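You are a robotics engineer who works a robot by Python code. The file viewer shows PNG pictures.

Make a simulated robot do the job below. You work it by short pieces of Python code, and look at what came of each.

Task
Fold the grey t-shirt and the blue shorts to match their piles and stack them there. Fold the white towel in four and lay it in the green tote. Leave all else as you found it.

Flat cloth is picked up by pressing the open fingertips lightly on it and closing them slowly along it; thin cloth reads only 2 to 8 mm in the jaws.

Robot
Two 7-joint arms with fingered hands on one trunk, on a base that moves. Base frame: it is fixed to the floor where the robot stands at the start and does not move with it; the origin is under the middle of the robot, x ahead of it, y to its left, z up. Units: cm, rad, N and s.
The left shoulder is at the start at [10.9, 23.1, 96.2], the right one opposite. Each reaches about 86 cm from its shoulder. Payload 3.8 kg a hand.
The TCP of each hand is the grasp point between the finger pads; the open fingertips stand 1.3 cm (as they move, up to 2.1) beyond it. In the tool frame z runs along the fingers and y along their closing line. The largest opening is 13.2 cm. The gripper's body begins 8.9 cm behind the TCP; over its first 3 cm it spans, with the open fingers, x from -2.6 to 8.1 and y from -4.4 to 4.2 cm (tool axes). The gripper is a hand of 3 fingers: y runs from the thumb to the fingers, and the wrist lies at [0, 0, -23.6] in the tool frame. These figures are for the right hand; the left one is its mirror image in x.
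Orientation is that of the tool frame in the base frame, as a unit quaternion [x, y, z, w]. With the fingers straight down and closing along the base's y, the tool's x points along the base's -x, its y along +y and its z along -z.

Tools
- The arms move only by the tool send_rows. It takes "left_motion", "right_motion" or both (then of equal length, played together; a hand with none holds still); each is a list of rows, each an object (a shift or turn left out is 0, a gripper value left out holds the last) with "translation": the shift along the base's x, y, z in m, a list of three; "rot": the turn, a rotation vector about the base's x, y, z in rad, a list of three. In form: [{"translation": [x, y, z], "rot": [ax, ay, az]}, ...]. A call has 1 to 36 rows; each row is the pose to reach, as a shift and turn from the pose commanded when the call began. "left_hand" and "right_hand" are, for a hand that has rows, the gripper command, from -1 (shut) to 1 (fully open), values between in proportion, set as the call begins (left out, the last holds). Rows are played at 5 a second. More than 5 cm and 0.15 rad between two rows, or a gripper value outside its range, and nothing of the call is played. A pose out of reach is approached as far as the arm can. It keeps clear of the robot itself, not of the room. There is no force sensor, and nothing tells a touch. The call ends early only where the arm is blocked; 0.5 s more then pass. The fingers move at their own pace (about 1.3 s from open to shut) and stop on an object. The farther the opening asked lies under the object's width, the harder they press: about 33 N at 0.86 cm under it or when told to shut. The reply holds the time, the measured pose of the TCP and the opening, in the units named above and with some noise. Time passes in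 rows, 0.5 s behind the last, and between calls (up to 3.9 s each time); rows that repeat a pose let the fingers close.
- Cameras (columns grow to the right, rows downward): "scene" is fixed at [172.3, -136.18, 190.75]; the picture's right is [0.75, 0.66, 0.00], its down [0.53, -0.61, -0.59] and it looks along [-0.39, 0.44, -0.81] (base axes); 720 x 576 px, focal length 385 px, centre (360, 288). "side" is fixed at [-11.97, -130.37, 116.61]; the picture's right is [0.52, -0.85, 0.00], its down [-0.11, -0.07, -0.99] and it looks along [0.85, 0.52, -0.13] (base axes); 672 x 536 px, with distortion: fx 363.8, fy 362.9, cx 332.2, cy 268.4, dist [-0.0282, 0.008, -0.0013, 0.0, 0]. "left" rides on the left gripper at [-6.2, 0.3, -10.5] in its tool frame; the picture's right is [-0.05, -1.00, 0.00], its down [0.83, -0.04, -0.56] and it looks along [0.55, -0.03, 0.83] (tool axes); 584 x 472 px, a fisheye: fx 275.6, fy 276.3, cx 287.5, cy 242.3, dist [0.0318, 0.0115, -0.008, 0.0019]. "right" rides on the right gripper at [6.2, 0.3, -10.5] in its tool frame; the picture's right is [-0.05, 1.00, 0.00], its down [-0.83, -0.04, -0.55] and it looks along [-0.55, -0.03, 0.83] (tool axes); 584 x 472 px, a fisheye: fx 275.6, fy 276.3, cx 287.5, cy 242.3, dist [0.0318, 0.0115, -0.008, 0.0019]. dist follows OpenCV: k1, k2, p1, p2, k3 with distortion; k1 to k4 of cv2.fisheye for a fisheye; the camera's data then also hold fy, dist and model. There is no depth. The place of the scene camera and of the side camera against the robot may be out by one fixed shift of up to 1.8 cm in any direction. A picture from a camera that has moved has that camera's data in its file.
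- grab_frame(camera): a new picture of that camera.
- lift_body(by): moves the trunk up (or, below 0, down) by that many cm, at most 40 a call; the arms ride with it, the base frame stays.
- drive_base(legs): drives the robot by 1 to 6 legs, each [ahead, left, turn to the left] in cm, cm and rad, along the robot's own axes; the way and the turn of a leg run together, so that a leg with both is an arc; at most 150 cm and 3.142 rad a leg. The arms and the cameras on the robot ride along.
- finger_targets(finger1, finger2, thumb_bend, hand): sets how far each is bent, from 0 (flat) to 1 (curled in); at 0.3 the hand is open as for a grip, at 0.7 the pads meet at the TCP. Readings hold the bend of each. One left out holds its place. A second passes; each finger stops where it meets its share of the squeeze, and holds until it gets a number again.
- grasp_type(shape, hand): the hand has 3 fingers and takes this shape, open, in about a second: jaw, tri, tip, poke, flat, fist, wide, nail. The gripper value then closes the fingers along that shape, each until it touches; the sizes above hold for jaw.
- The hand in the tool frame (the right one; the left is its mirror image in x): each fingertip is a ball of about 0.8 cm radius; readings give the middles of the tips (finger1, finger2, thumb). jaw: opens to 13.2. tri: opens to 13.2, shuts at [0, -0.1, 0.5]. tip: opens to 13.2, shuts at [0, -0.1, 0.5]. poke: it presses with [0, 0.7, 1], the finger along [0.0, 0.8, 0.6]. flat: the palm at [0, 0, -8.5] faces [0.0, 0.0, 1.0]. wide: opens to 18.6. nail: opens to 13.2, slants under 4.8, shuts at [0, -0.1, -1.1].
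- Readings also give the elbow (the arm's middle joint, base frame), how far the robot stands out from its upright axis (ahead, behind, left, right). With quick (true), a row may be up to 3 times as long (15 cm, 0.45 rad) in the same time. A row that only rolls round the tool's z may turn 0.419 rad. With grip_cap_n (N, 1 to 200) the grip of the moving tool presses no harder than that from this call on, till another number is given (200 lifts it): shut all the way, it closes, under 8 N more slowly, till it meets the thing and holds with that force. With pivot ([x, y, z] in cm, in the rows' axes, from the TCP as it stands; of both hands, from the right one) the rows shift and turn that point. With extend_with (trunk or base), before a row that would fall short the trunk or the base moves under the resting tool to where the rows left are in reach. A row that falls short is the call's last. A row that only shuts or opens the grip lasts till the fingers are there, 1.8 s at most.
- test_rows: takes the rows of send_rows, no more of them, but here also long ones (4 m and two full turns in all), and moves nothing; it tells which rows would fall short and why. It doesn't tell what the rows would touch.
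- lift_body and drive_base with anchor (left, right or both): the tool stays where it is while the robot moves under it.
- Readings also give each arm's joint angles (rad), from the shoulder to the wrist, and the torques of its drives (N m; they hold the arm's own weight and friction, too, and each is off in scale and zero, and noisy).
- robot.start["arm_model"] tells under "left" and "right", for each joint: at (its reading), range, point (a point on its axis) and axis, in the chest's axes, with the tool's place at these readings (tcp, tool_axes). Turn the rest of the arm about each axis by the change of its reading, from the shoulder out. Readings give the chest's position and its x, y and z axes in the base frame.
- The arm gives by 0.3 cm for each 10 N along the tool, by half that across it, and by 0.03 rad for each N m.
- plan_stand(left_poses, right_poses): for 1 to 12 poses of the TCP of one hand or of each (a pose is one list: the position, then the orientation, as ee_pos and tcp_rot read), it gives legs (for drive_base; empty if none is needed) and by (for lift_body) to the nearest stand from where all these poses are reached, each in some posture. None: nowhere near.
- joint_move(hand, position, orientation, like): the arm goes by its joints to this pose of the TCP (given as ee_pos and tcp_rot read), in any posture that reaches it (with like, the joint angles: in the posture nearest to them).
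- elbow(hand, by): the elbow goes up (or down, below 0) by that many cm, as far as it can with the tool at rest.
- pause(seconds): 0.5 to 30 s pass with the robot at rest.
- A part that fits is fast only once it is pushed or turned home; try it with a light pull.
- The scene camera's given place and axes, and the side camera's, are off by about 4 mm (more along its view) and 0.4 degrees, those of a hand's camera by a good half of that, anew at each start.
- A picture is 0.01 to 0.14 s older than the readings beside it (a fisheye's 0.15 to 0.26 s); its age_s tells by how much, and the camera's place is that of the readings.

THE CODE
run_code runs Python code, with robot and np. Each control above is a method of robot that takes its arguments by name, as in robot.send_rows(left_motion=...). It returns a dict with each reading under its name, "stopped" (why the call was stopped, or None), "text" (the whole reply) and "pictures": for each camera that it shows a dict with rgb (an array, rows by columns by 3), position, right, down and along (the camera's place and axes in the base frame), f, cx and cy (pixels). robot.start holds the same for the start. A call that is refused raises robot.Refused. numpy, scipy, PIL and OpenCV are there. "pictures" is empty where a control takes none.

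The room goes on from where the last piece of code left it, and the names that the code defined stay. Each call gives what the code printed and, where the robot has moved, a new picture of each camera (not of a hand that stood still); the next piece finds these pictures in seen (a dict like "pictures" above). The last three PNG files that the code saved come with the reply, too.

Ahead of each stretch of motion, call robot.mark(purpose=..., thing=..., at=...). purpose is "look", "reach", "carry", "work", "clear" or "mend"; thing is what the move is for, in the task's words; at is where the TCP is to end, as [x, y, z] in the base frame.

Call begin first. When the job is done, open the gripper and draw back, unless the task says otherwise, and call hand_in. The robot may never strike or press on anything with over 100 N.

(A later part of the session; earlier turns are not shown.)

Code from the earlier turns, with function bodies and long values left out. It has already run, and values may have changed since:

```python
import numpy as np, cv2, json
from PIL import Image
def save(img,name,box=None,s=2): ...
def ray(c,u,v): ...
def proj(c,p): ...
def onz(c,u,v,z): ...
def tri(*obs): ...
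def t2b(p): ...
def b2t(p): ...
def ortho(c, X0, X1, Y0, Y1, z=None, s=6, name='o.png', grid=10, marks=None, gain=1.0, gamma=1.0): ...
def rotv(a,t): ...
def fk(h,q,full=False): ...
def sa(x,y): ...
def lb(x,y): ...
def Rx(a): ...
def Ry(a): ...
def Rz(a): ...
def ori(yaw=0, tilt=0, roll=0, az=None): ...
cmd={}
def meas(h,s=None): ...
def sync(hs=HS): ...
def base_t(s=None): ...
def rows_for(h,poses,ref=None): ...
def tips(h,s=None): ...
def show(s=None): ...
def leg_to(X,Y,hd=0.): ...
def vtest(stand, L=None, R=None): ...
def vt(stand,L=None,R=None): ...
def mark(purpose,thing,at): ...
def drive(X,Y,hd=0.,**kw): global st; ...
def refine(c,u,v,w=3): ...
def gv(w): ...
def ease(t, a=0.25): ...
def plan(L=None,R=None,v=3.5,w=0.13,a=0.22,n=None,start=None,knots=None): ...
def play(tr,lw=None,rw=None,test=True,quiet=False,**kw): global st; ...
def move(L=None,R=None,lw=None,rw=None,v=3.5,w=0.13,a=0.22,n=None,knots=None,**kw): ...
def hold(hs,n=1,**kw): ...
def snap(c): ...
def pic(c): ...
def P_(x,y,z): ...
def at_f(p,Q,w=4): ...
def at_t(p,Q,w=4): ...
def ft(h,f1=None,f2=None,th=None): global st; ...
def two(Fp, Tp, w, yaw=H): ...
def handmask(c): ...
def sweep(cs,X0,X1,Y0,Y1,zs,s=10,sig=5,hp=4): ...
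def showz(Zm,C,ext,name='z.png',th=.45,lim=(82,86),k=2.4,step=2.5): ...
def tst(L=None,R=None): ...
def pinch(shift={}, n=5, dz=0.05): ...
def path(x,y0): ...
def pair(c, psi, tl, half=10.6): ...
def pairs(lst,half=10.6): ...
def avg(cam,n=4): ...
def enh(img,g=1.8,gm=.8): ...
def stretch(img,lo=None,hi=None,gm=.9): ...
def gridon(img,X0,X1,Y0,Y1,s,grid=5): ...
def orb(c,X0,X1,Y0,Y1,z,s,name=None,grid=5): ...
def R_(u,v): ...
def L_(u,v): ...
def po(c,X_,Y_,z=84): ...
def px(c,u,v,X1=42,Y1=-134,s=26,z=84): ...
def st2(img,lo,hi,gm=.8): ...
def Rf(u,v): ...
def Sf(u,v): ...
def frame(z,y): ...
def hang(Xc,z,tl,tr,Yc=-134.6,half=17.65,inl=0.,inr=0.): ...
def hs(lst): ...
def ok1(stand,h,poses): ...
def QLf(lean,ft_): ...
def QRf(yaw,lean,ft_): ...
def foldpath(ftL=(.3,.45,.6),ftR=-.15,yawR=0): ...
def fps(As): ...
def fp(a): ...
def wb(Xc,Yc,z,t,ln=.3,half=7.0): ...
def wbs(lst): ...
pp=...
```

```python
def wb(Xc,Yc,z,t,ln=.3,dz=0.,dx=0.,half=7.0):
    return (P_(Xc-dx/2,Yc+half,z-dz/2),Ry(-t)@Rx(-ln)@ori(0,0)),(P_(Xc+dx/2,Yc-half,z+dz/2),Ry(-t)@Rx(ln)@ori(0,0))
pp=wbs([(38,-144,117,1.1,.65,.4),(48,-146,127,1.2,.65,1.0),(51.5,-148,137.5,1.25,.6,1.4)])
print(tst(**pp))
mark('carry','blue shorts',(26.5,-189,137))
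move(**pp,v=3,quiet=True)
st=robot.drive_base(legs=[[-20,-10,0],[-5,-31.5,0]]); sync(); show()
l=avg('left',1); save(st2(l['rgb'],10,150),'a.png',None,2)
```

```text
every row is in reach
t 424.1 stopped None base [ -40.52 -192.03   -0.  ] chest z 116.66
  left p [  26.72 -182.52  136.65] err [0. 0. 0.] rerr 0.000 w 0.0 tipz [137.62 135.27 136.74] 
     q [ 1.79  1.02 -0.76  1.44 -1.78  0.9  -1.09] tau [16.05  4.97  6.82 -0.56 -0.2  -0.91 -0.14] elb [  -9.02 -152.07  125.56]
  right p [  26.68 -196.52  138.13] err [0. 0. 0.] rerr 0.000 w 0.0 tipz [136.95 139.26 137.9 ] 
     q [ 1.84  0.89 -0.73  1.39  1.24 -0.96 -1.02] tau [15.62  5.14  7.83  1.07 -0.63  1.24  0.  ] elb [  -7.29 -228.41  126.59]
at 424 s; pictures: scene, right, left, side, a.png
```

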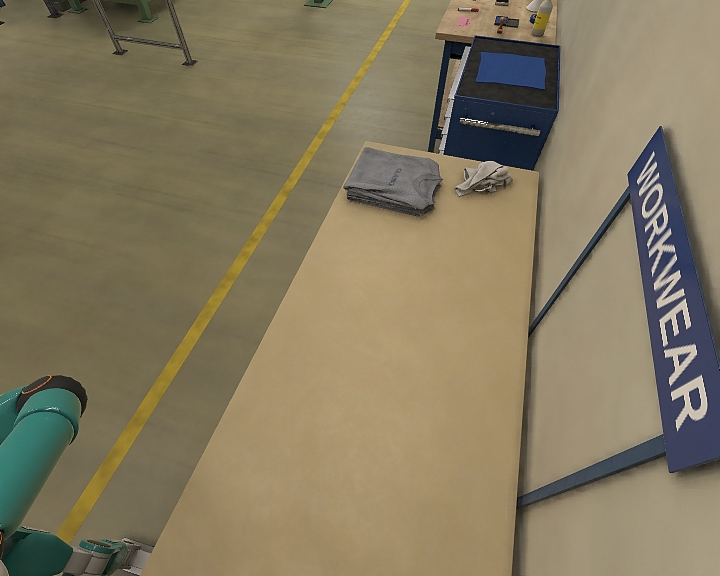

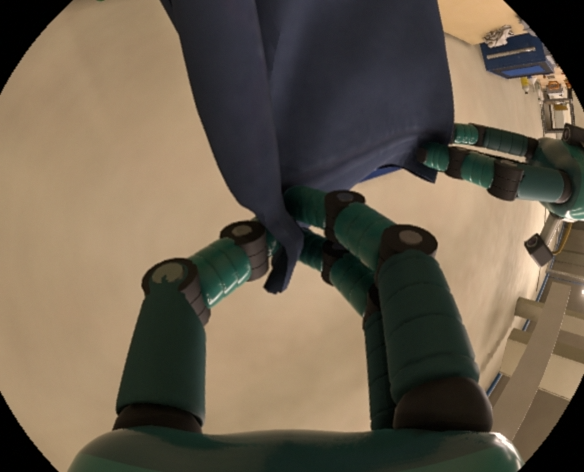

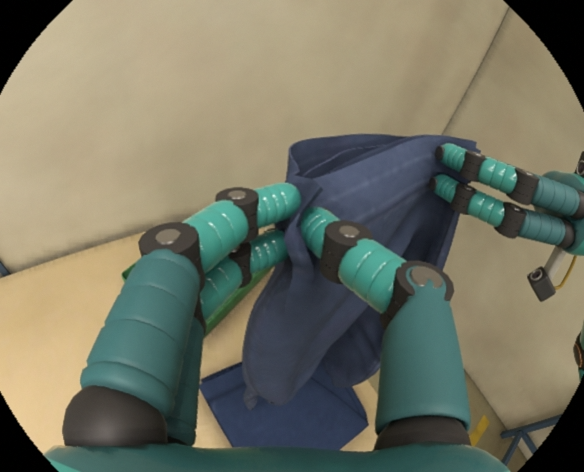

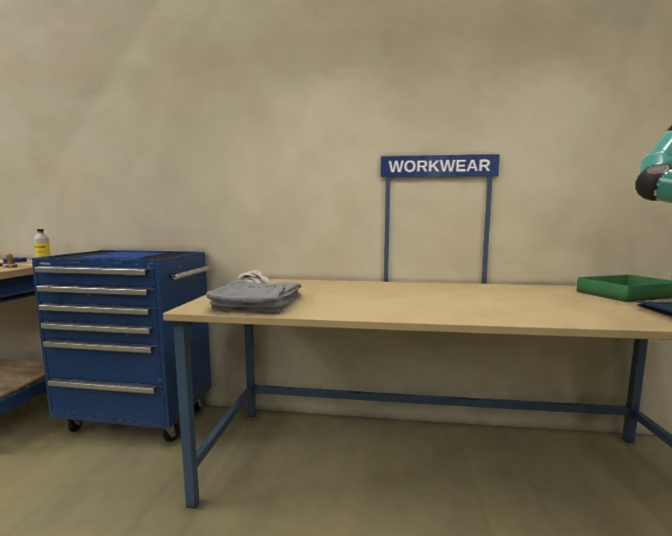

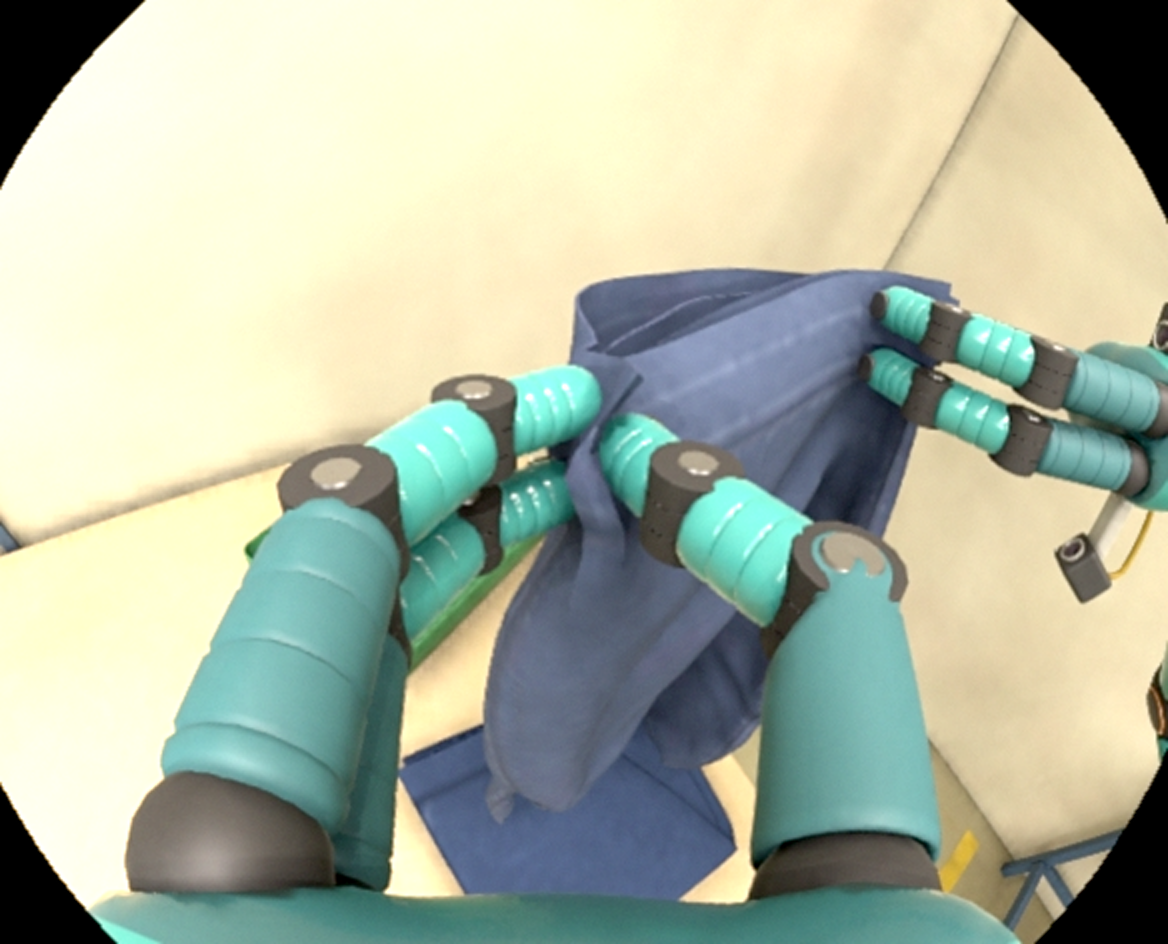

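```python
l=snap('left')
for u,v in ((250,408),(285,402),(340,382),(370,370)): print(b2t(onz(l,u,v,92)).round(1))
Yc=-189.3
pp=wbs([(29.5,Yc,134.5,1.25,.65,1.4),(29.3,Yc,131,1.25,.68,1.4),(23,Yc,125.2,1.2,.7,1.2,-.5),(12,Yc,117.2,1.05,.7,.9,-1.0),(3,Yc,112,.8,.55,.6,-1.2)])
print(tst(**pp))
mark('work','blue shorts',(3,Yc,112))
move(**pp,v=3)
l=avg('left',3); r=avg('right',3)
b=gridon(st2(ortho(l,-2,45,-216,-170,z=85.3,s=18,name=None,grid=0),10,150),-2,45,-216,-170,18)
a=gridon(st2(ortho(r,-2,45,-216,-170,z=85.3,s=18,name=None,grid=0),10,120),-2,45,-216,-170,18)
Image.fromarray(np.hstack([b,a])).save('d.png')
```

```text
[  22.9 -184.3   92. ]
[  20.7 -190.6   92. ]
[  18.1 -202.5   92. ]
[  16.4 -210.    92. ]
every row is in reach
t 433.0 stopped None base [ -40.54 -192.06   -0.  ] chest z 116.69
  left p [   3.62 -182.44  111.76] err [ 0.02 -0.14  0.06] rerr 0.006 w 0.0 tipz [112.27 110.43 111.94] 
     q [ 1.31  1.35 -0.68  2.45 -1.94  1.07 -0.27] tau [10.68  5.91  6.21 -2.04 -0.49 -0.54 -0.16] elb [ -17.85 -141.79  119.36]
  right p [   2.43 -196.41  112.34] err [ 0.03 -0.11  0.04] rerr 0.003 w 0.0 tipz [111.39 113.09 111.79] 
     q [ 1.41  1.11 -0.69  2.45  1.1  -1.29 -0.13] tau [10.76  4.71  6.85 -0.16 -0.79  0.43 -0.03] elb [ -11.83 -237.32  117.13]
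at 433 s; pictures: scene, right, left, side, d.png
```

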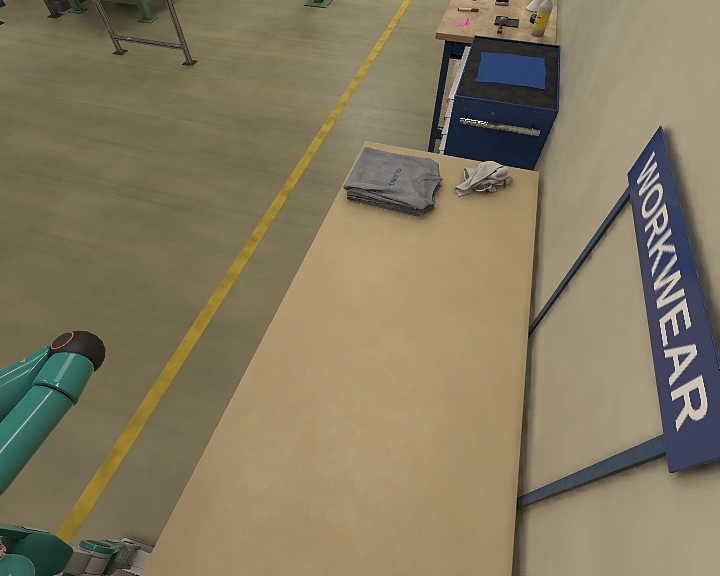

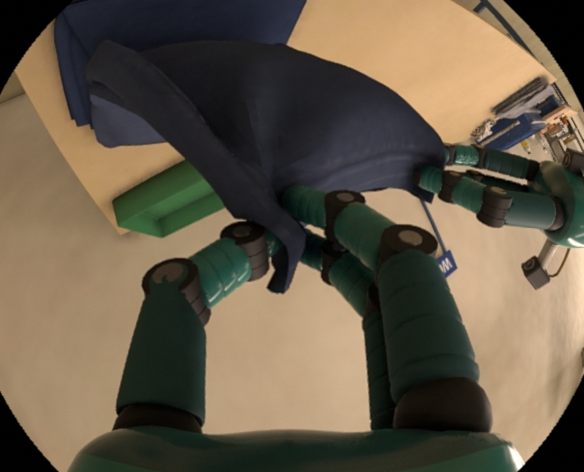

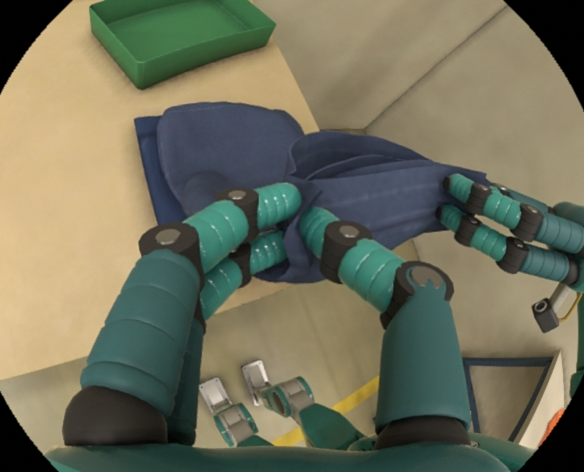

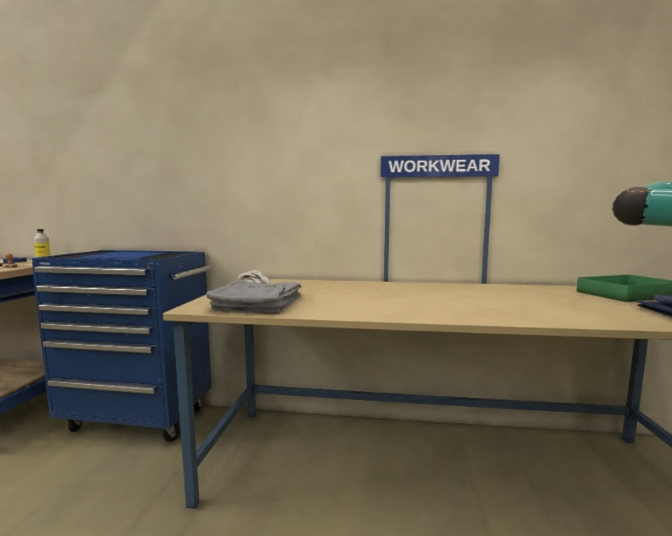

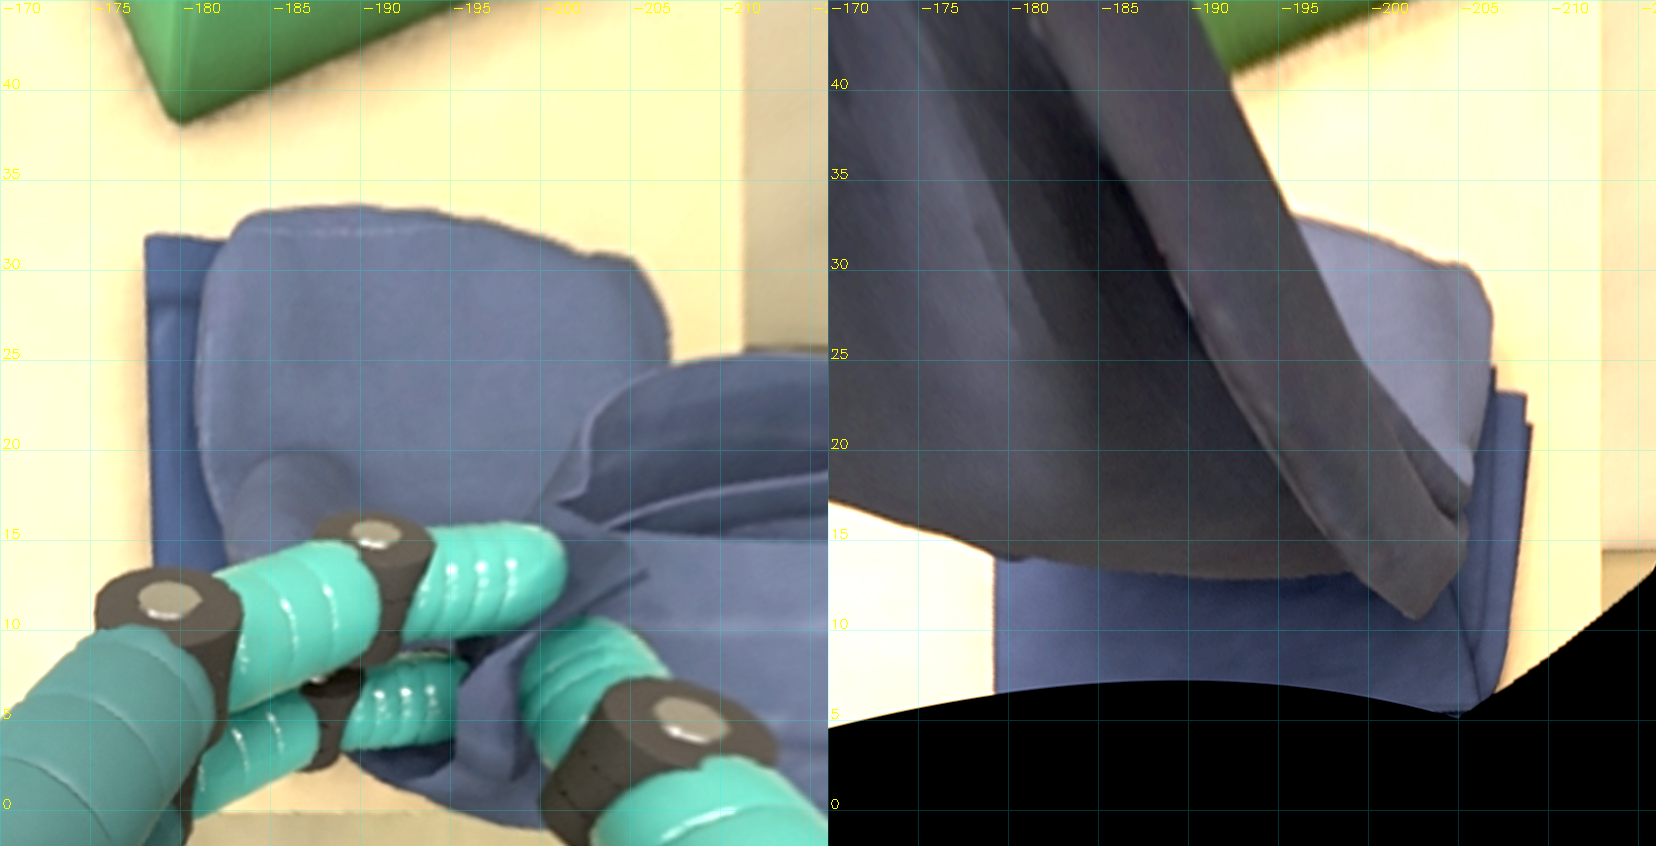

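```python
pp=wbs([(13,-190.5,120,1.0,.55,0,-1.2),(22,-193,128,1.15,.45,-1,-2),(27,-196,135,1.2,.4,-2,-2.6)])
print(tst(**pp))
mark('mend','blue shorts',(27,-196,135))
move(**pp,v=3)
l=avg('left',2); r=avg('right',2)
Image.fromarray(np.hstack([st2(l['rgb'],10,150),st2(r['rgb'],10,130)])).resize((1752,708)).save('b.png')
```

```text
every row is in reach
t 436.7 stopped None base [ -40.53 -192.06   -0.  ] chest z 116.71
  left p [  28.32 -189.19  136.03] err [ 0.02 -0.19  0.03] rerr 0.007 w 0.0 tipz [136.95 134.66 136.02] 
     q [ 1.93  0.79 -0.84  1.35 -2.11  1.1  -0.81] tau [17.3   5.67  6.58 -0.2  -0.78 -0.89 -0.08] elb [  -6.47 -159.61  128.05]
  right p [  25.76 -203.03  134.05] err [ 0.06 -0.03  0.05] rerr 0.003 w 0.0 tipz [132.83 135.1  133.81] 
     q [ 1.75  1.   -0.71  1.58  1.08 -1.12 -0.84] tau [14.36  5.53  8.12  1.22 -0.88  0.87  0.  ] elb [  -8.79 -232.    124.89]
at 438 s; pictures: scene, right, left, side, b.png
```

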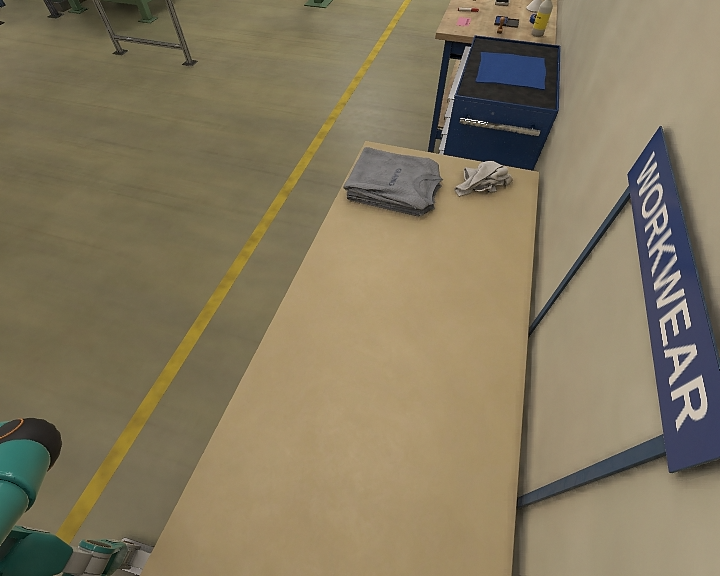

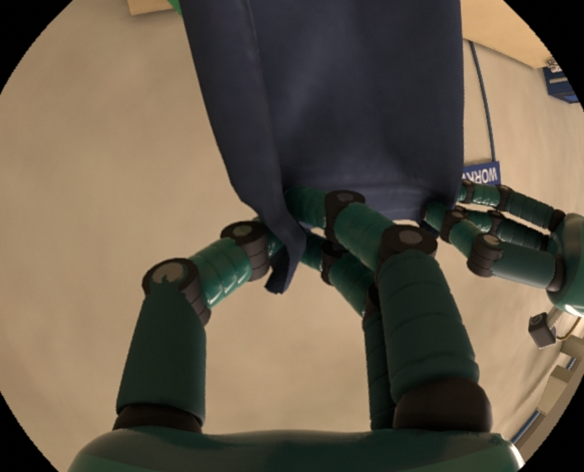

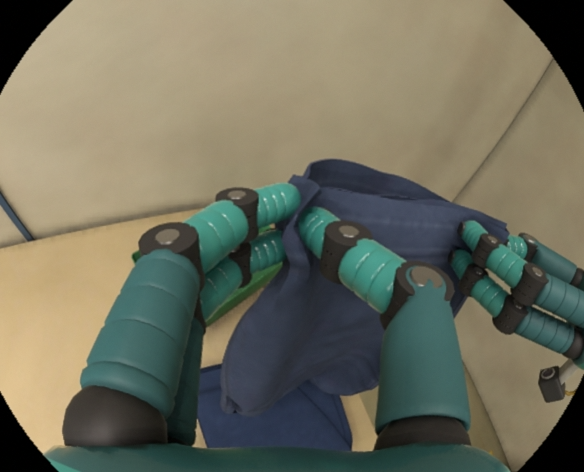

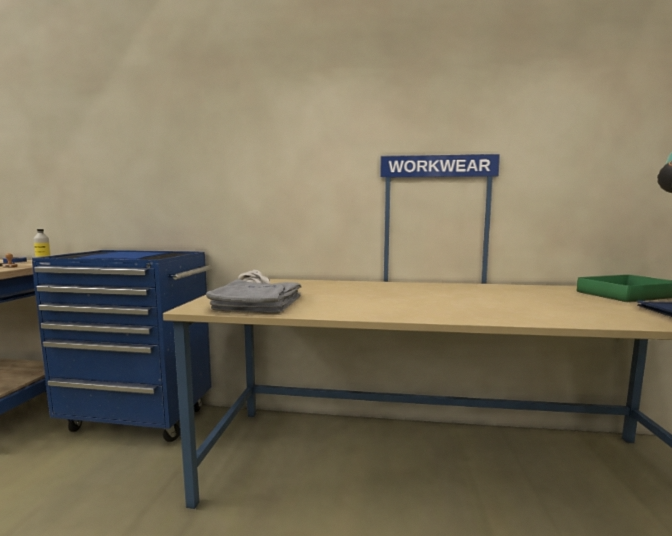

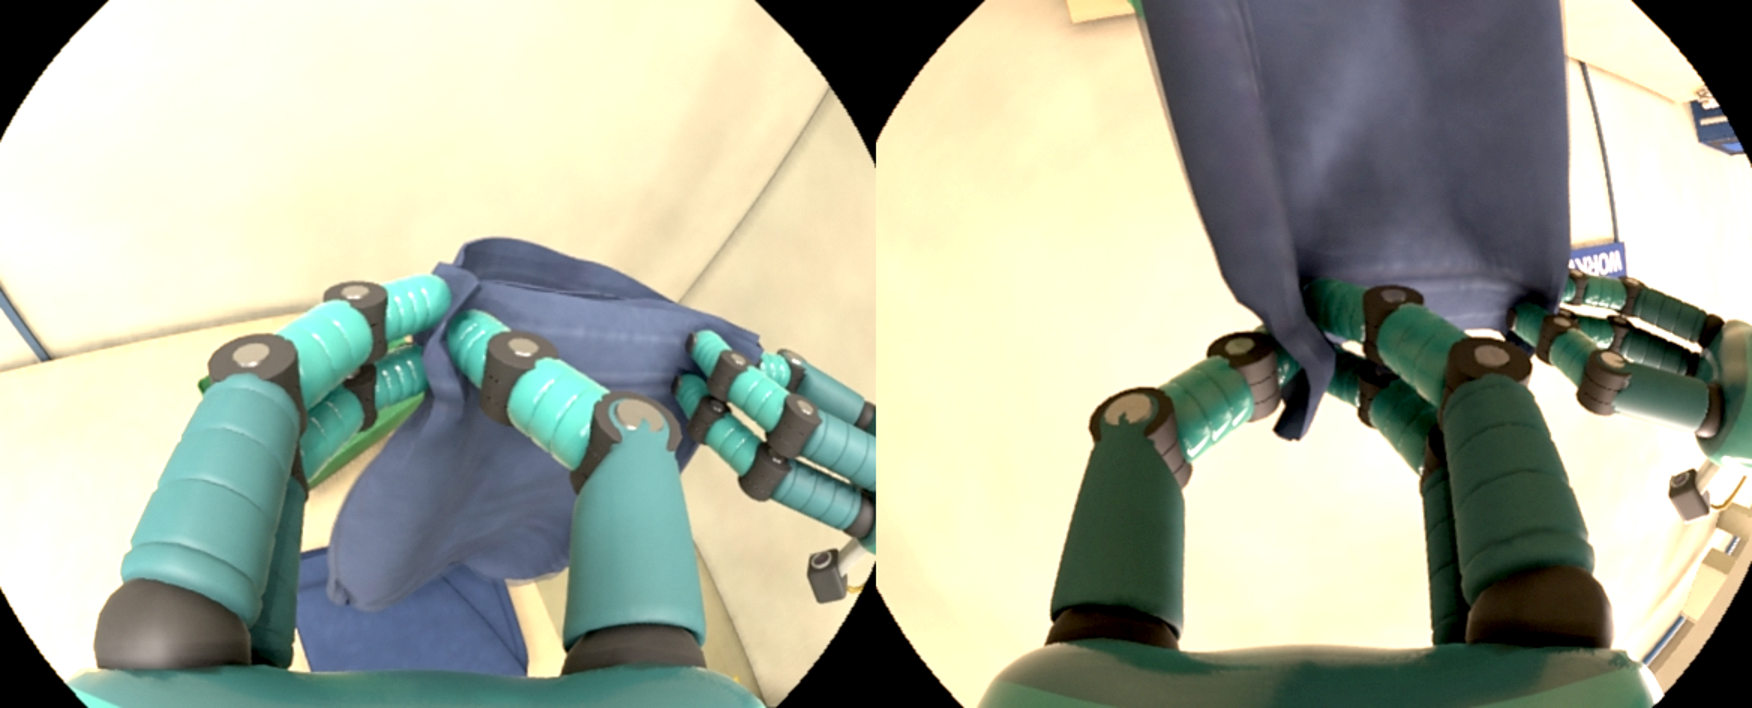

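```python
l=avg('left',5)
b=gridon(st2(ortho(l,5,45,-220,-172,z=90,s=20,name=None,grid=0),10,130),5,45,-220,-172,20); Image.fromarray(b).save('a.png')
r=avg('right',5); save(st2(r['rgb'],10,90),'b.png',(130,0,430,240),4)
```

```text
at 443 s; pictures: a.png, b.png
```

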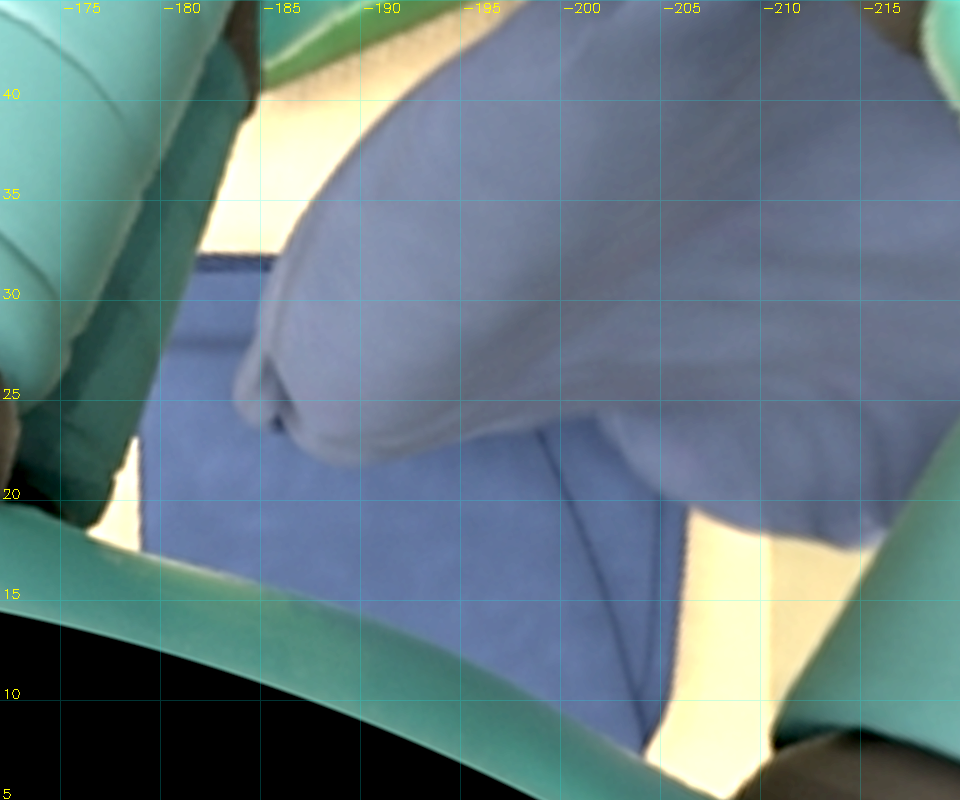

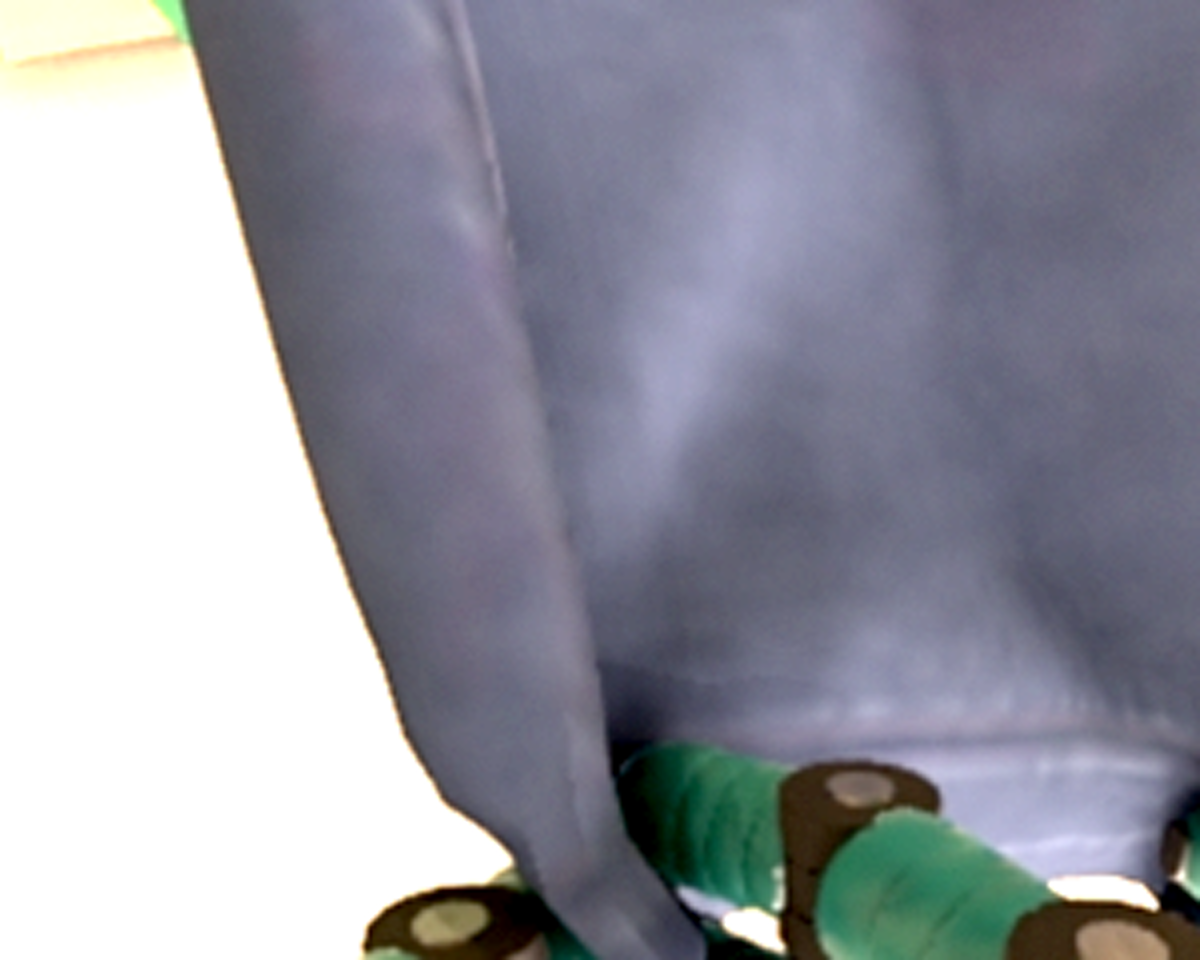

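```python
pp=wbs([(29,-200,133.3,1.25,.6,-2,-2.4),(28.5,-197,129.3,1.25,.7,-1.8,-2.0),(25,-191.5,125,1.2,.7,-1.2,-1.4),(16,-187.5,119,1.1,.7,-.6,-1.0),(3,-188,111.5,.8,.55,0,-1.0)])
print(tst(**pp))
mark('work','blue shorts',(3,-188,111.5))
move(**pp,v=3)
l=avg('left',3); r=avg('right',3)
b=gridon(st2(ortho(l,-2,45,-216,-170,z=85.3,s=18,name=None,grid=0),10,150),-2,45,-216,-170,18)
a=gridon(st2(ortho(r,-2,45,-216,-170,z=85.3,s=18,name=None,grid=0),10,120),-2,45,-216,-170,18)
Image.fromarray(np.hstack([b,a])).save('d.png')
```

```text
every row is in reach
t 446.9 stopped None base [ -40.53 -192.06   -0.  ] chest z 116.49
  left p [   3.69 -181.2   111.52] err [ 0.19 -0.2   0.02] rerr 0.004 w 0.0 tipz [112.03 110.2  111.69] 
     q [ 1.25  1.38 -0.6   2.45 -1.91  1.07 -0.31] tau [ 9.44  5.76  6.05 -1.46 -0.67 -0.59 -0.07] elb [ -18.62 -140.99  118.65]
  right p [   2.37 -195.01  111.45] err [-0.13 -0.01 -0.05] rerr 0.003 w 0.0 tipz [110.49 112.2  110.97] 
     q [ 1.39  1.01 -0.68  2.45  1.04 -1.37 -0.13] tau [10.66  4.52  6.58  0.56 -0.73  0.6  -0.09] elb [ -10.35 -235.62  115.12]
at 447 s; pictures: scene, right, left, side, d.png
```

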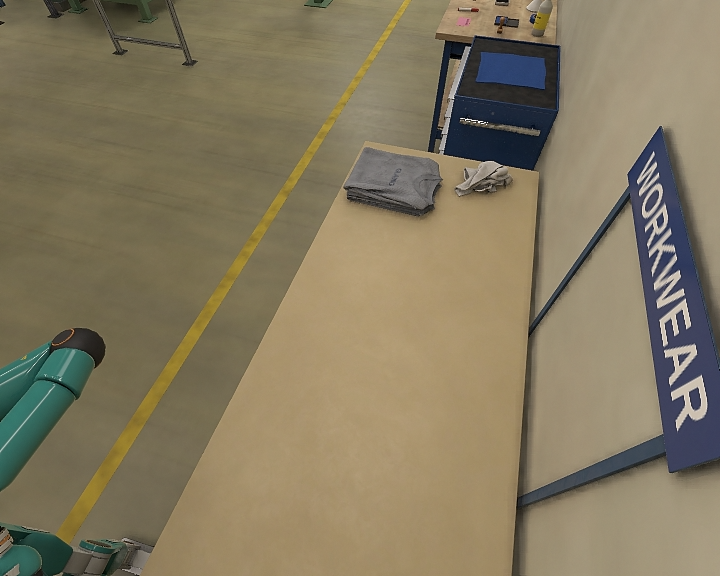

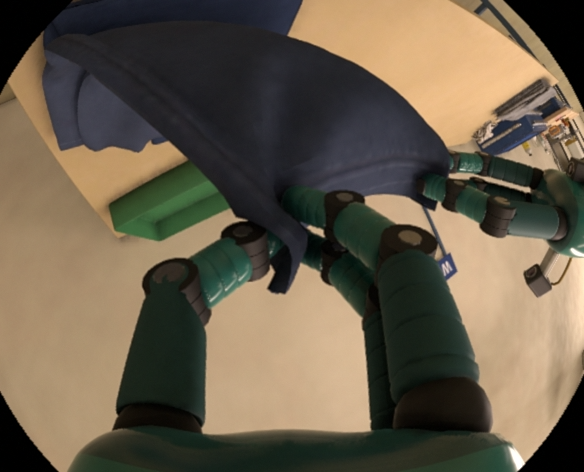

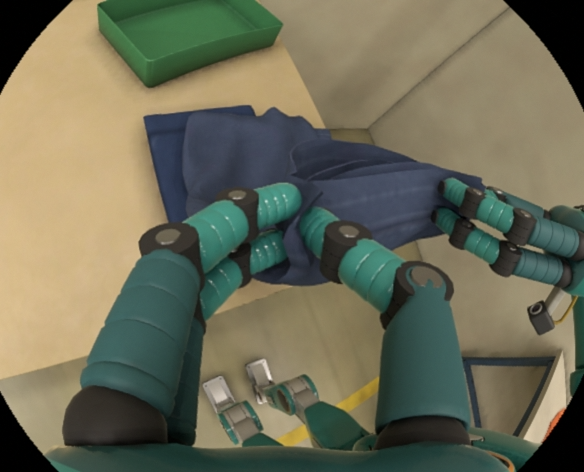

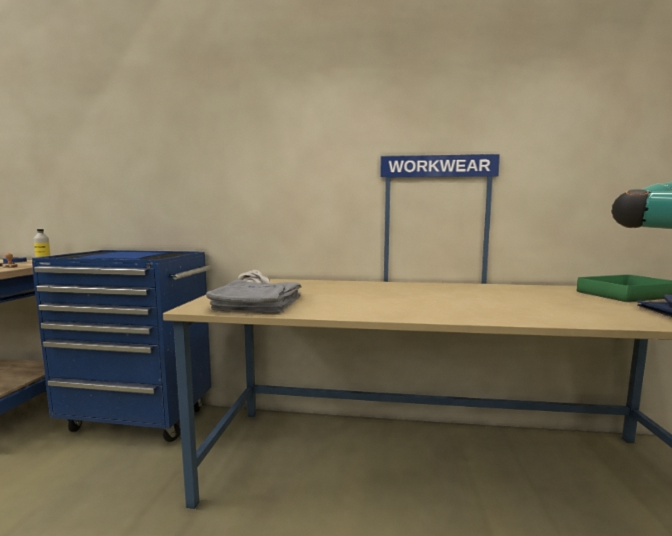

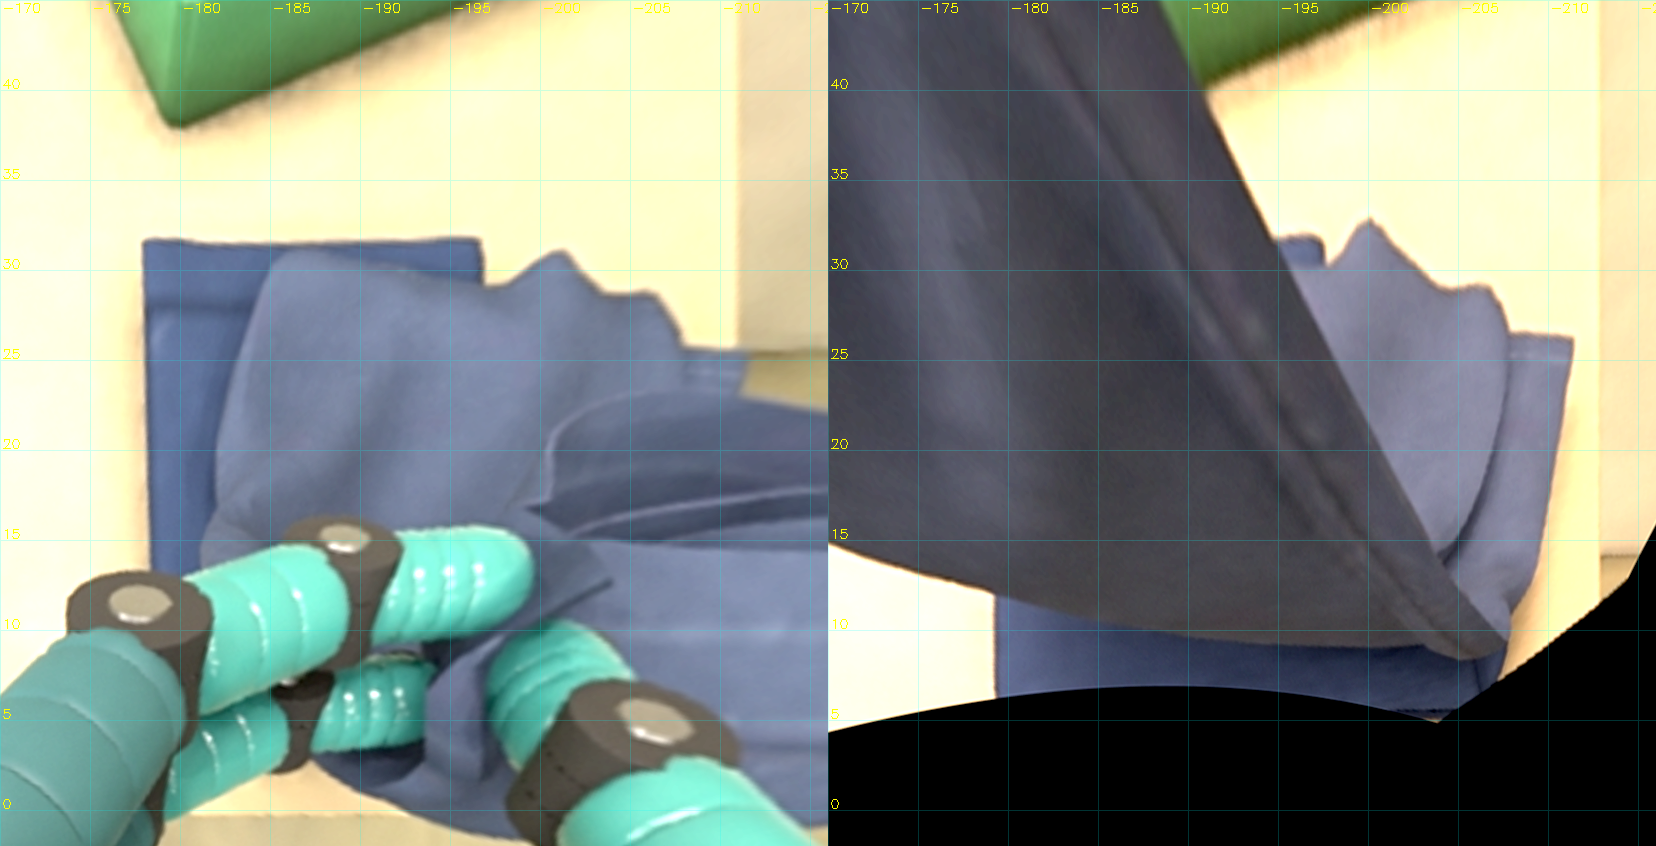

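```python
pp=wbs([(11,-187,119,1.0,.65,-.3,-.6),(18,-186,126.3,1.15,.7,-.7,-.3)])
print(tst(**pp))
move(**pp,v=2.5)
l=avg('left',3); r=avg('right',3)
Image.fromarray(np.hstack([st2(l['rgb'],10,150),st2(r['rgb'],10,130)])).resize((1752,708)).save('b.png')
b=gridon(st2(ortho(l,-2,45,-216,-170,z=85.3,s=18,name=None,grid=0),10,150),-2,45,-216,-170,18)
Image.fromarray(b).save('d.png')
```

```text
every row is in reach
t 449.8 stopped None base [ -40.54 -192.06   -0.  ] chest z 116.65
  left p [  18.31 -179.06  126.73] err [ 0.16 -0.06  0.08] rerr 0.007 w 0.0 tipz [127.62 125.33 126.91] 
     q [ 1.4   1.25 -0.56  1.88 -1.7   0.85 -0.99] tau [13.16  5.96  7.08 -0.92 -0.38 -1.06 -0.08] elb [ -14.68 -144.05  119.69]
  right p [  17.65 -193.12  126.07] err [-0.2  -0.12  0.12] rerr 0.002 w 0.0 tipz [124.96 127.17 125.77] 
     q [ 1.53  0.94 -0.64  1.89  1.07 -1.   -0.7 ] tau [13.33  5.17  8.24  1.4  -0.78  1.03 -0.02] elb [  -8.33 -232.01  118.14]
at 450 s; pictures: scene, right, left, side, b.png, d.png
```

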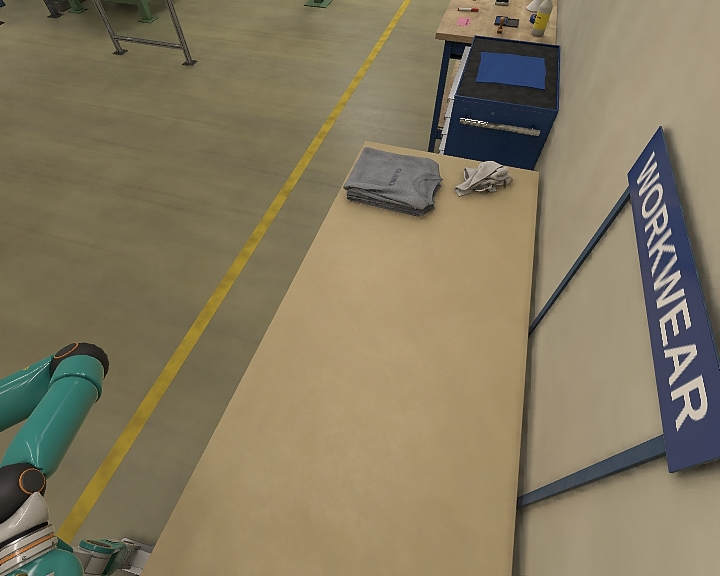

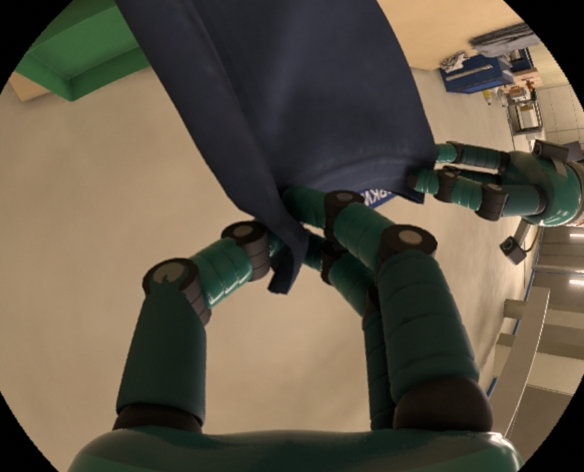

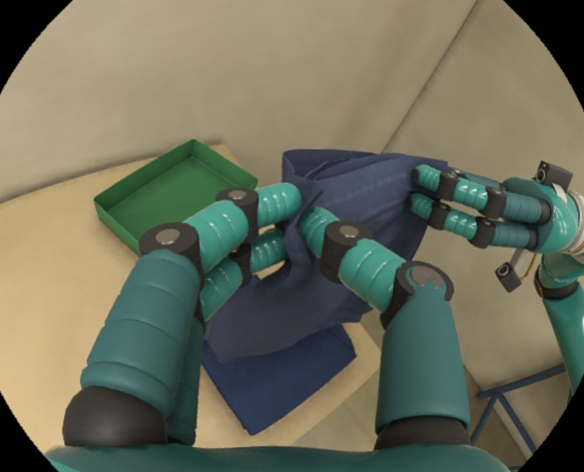

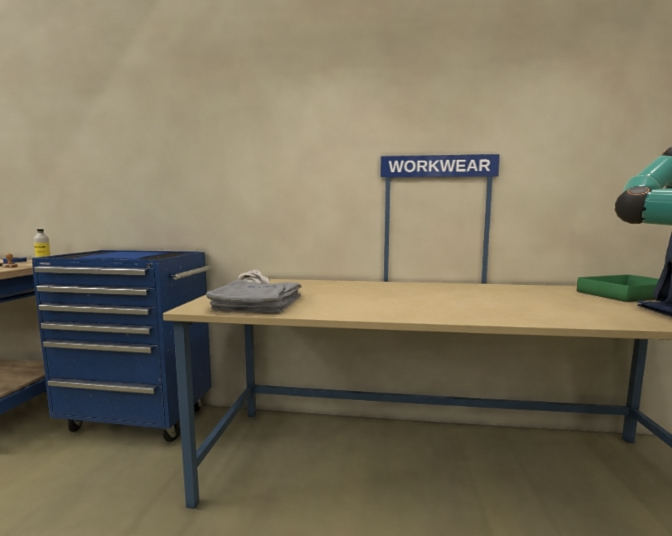

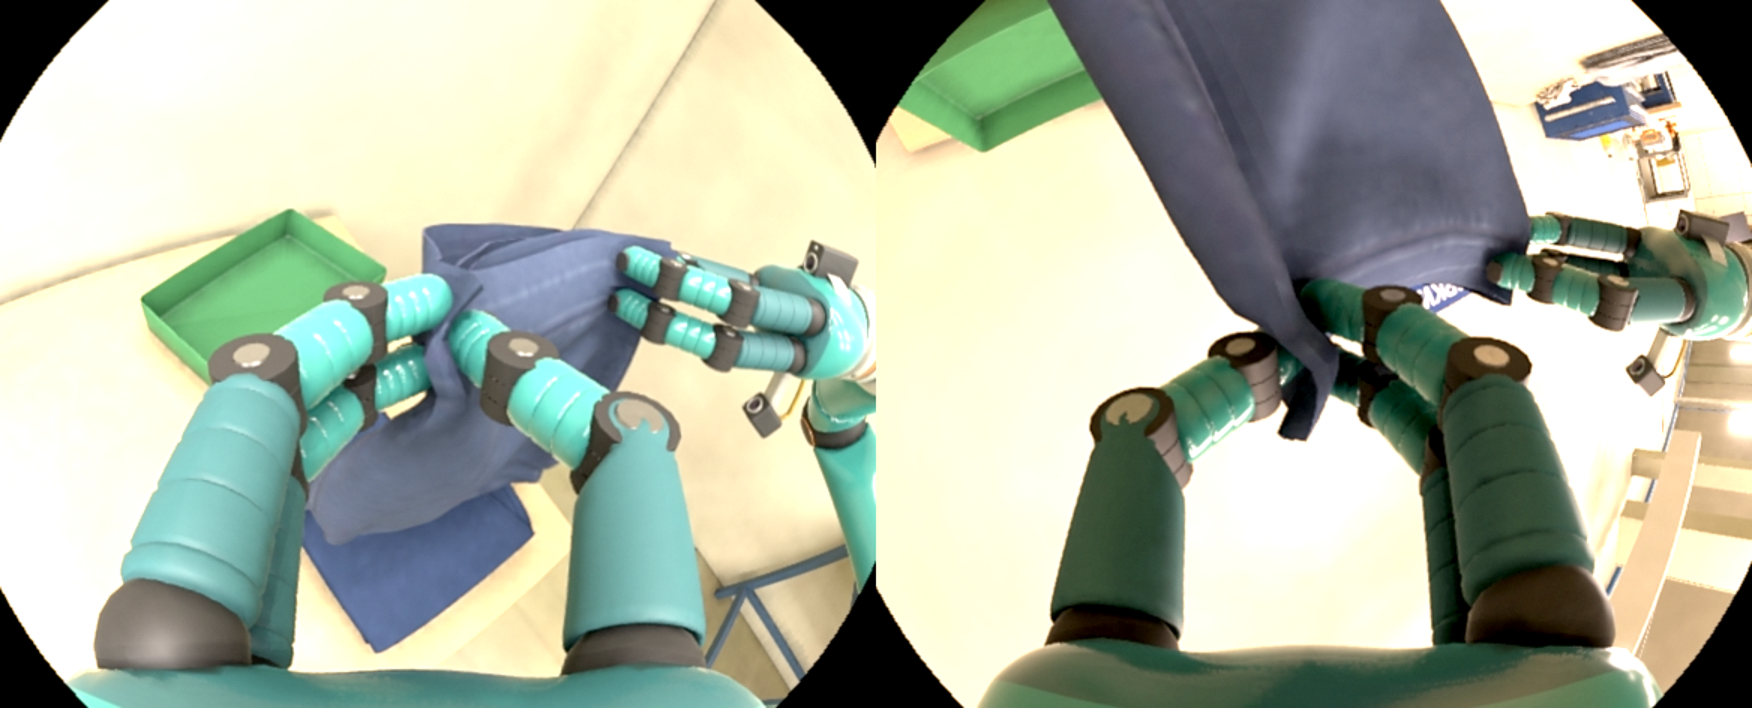

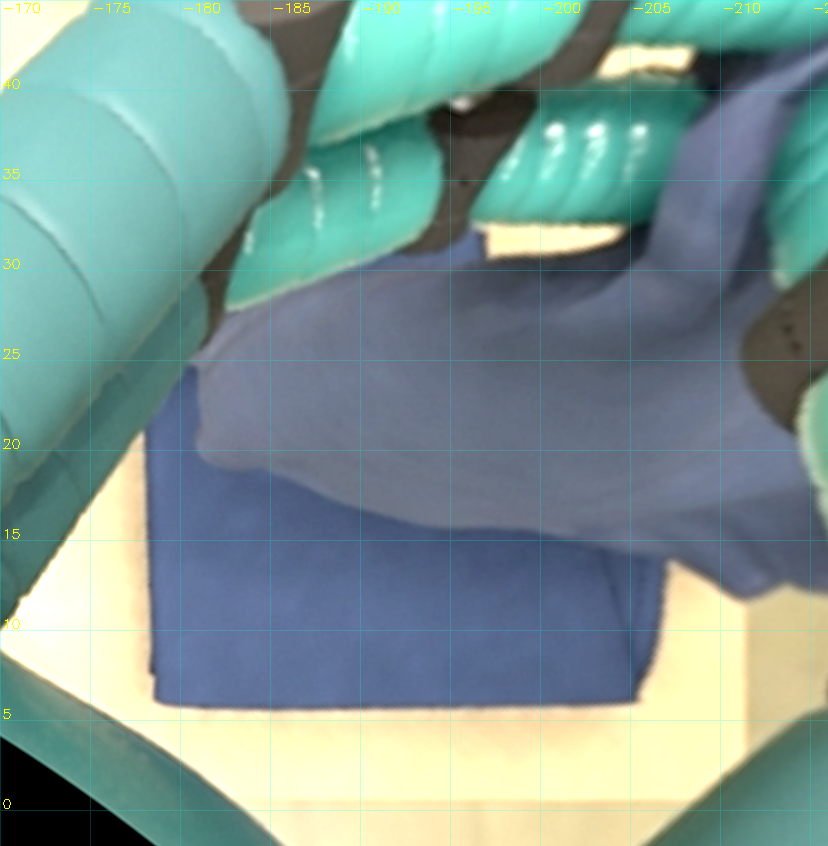

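```python
pp=wbs([(10.5,-187,119.5,1.0,.65,-.3,-.4),(2.8,-188.3,111.5,.78,.55,0,-.5)])
print(tst(**pp))
move(**pp,v=2.5)
l=avg('left',3); r=avg('right',3)
b=gridon(st2(ortho(l,-2,45,-216,-170,z=85.3,s=18,name=None,grid=0),10,150),-2,45,-216,-170,18)
a=gridon(st2(ortho(r,-2,45,-216,-170,z=85.3,s=18,name=None,grid=0),10,120),-2,45,-216,-170,18)
Image.fromarray(np.hstack([b,a])).save('d.png')
```

```text
every row is in reach
t 453.1 stopped None base [ -40.54 -192.06   -0.  ] chest z 116.66
  left p [   3.13 -181.47  111.47] err [ 0.08 -0.17 -0.03] rerr 0.006 w 0.0 tipz [111.95 110.15 111.65] 
     q [ 1.25  1.37 -0.61  2.45 -1.89  1.07 -0.3 ] tau [10.67  6.37  6.32 -1.41 -0.42 -0.6  -0.11] elb [ -18.71 -141.21  118.94]
  right p [   2.4  -195.34  111.55] err [-0.15 -0.04  0.05] rerr 0.003 w 0.0 tipz [110.61 112.27 111.06] 
     q [ 1.38  1.02 -0.67  2.44  1.07 -1.36 -0.14] tau [10.61  6.14  7.55  0.65 -0.77  0.51 -0.01] elb [ -10.56 -235.62  115.11]
at 453 s; pictures: scene, right, left, side, d.png
```

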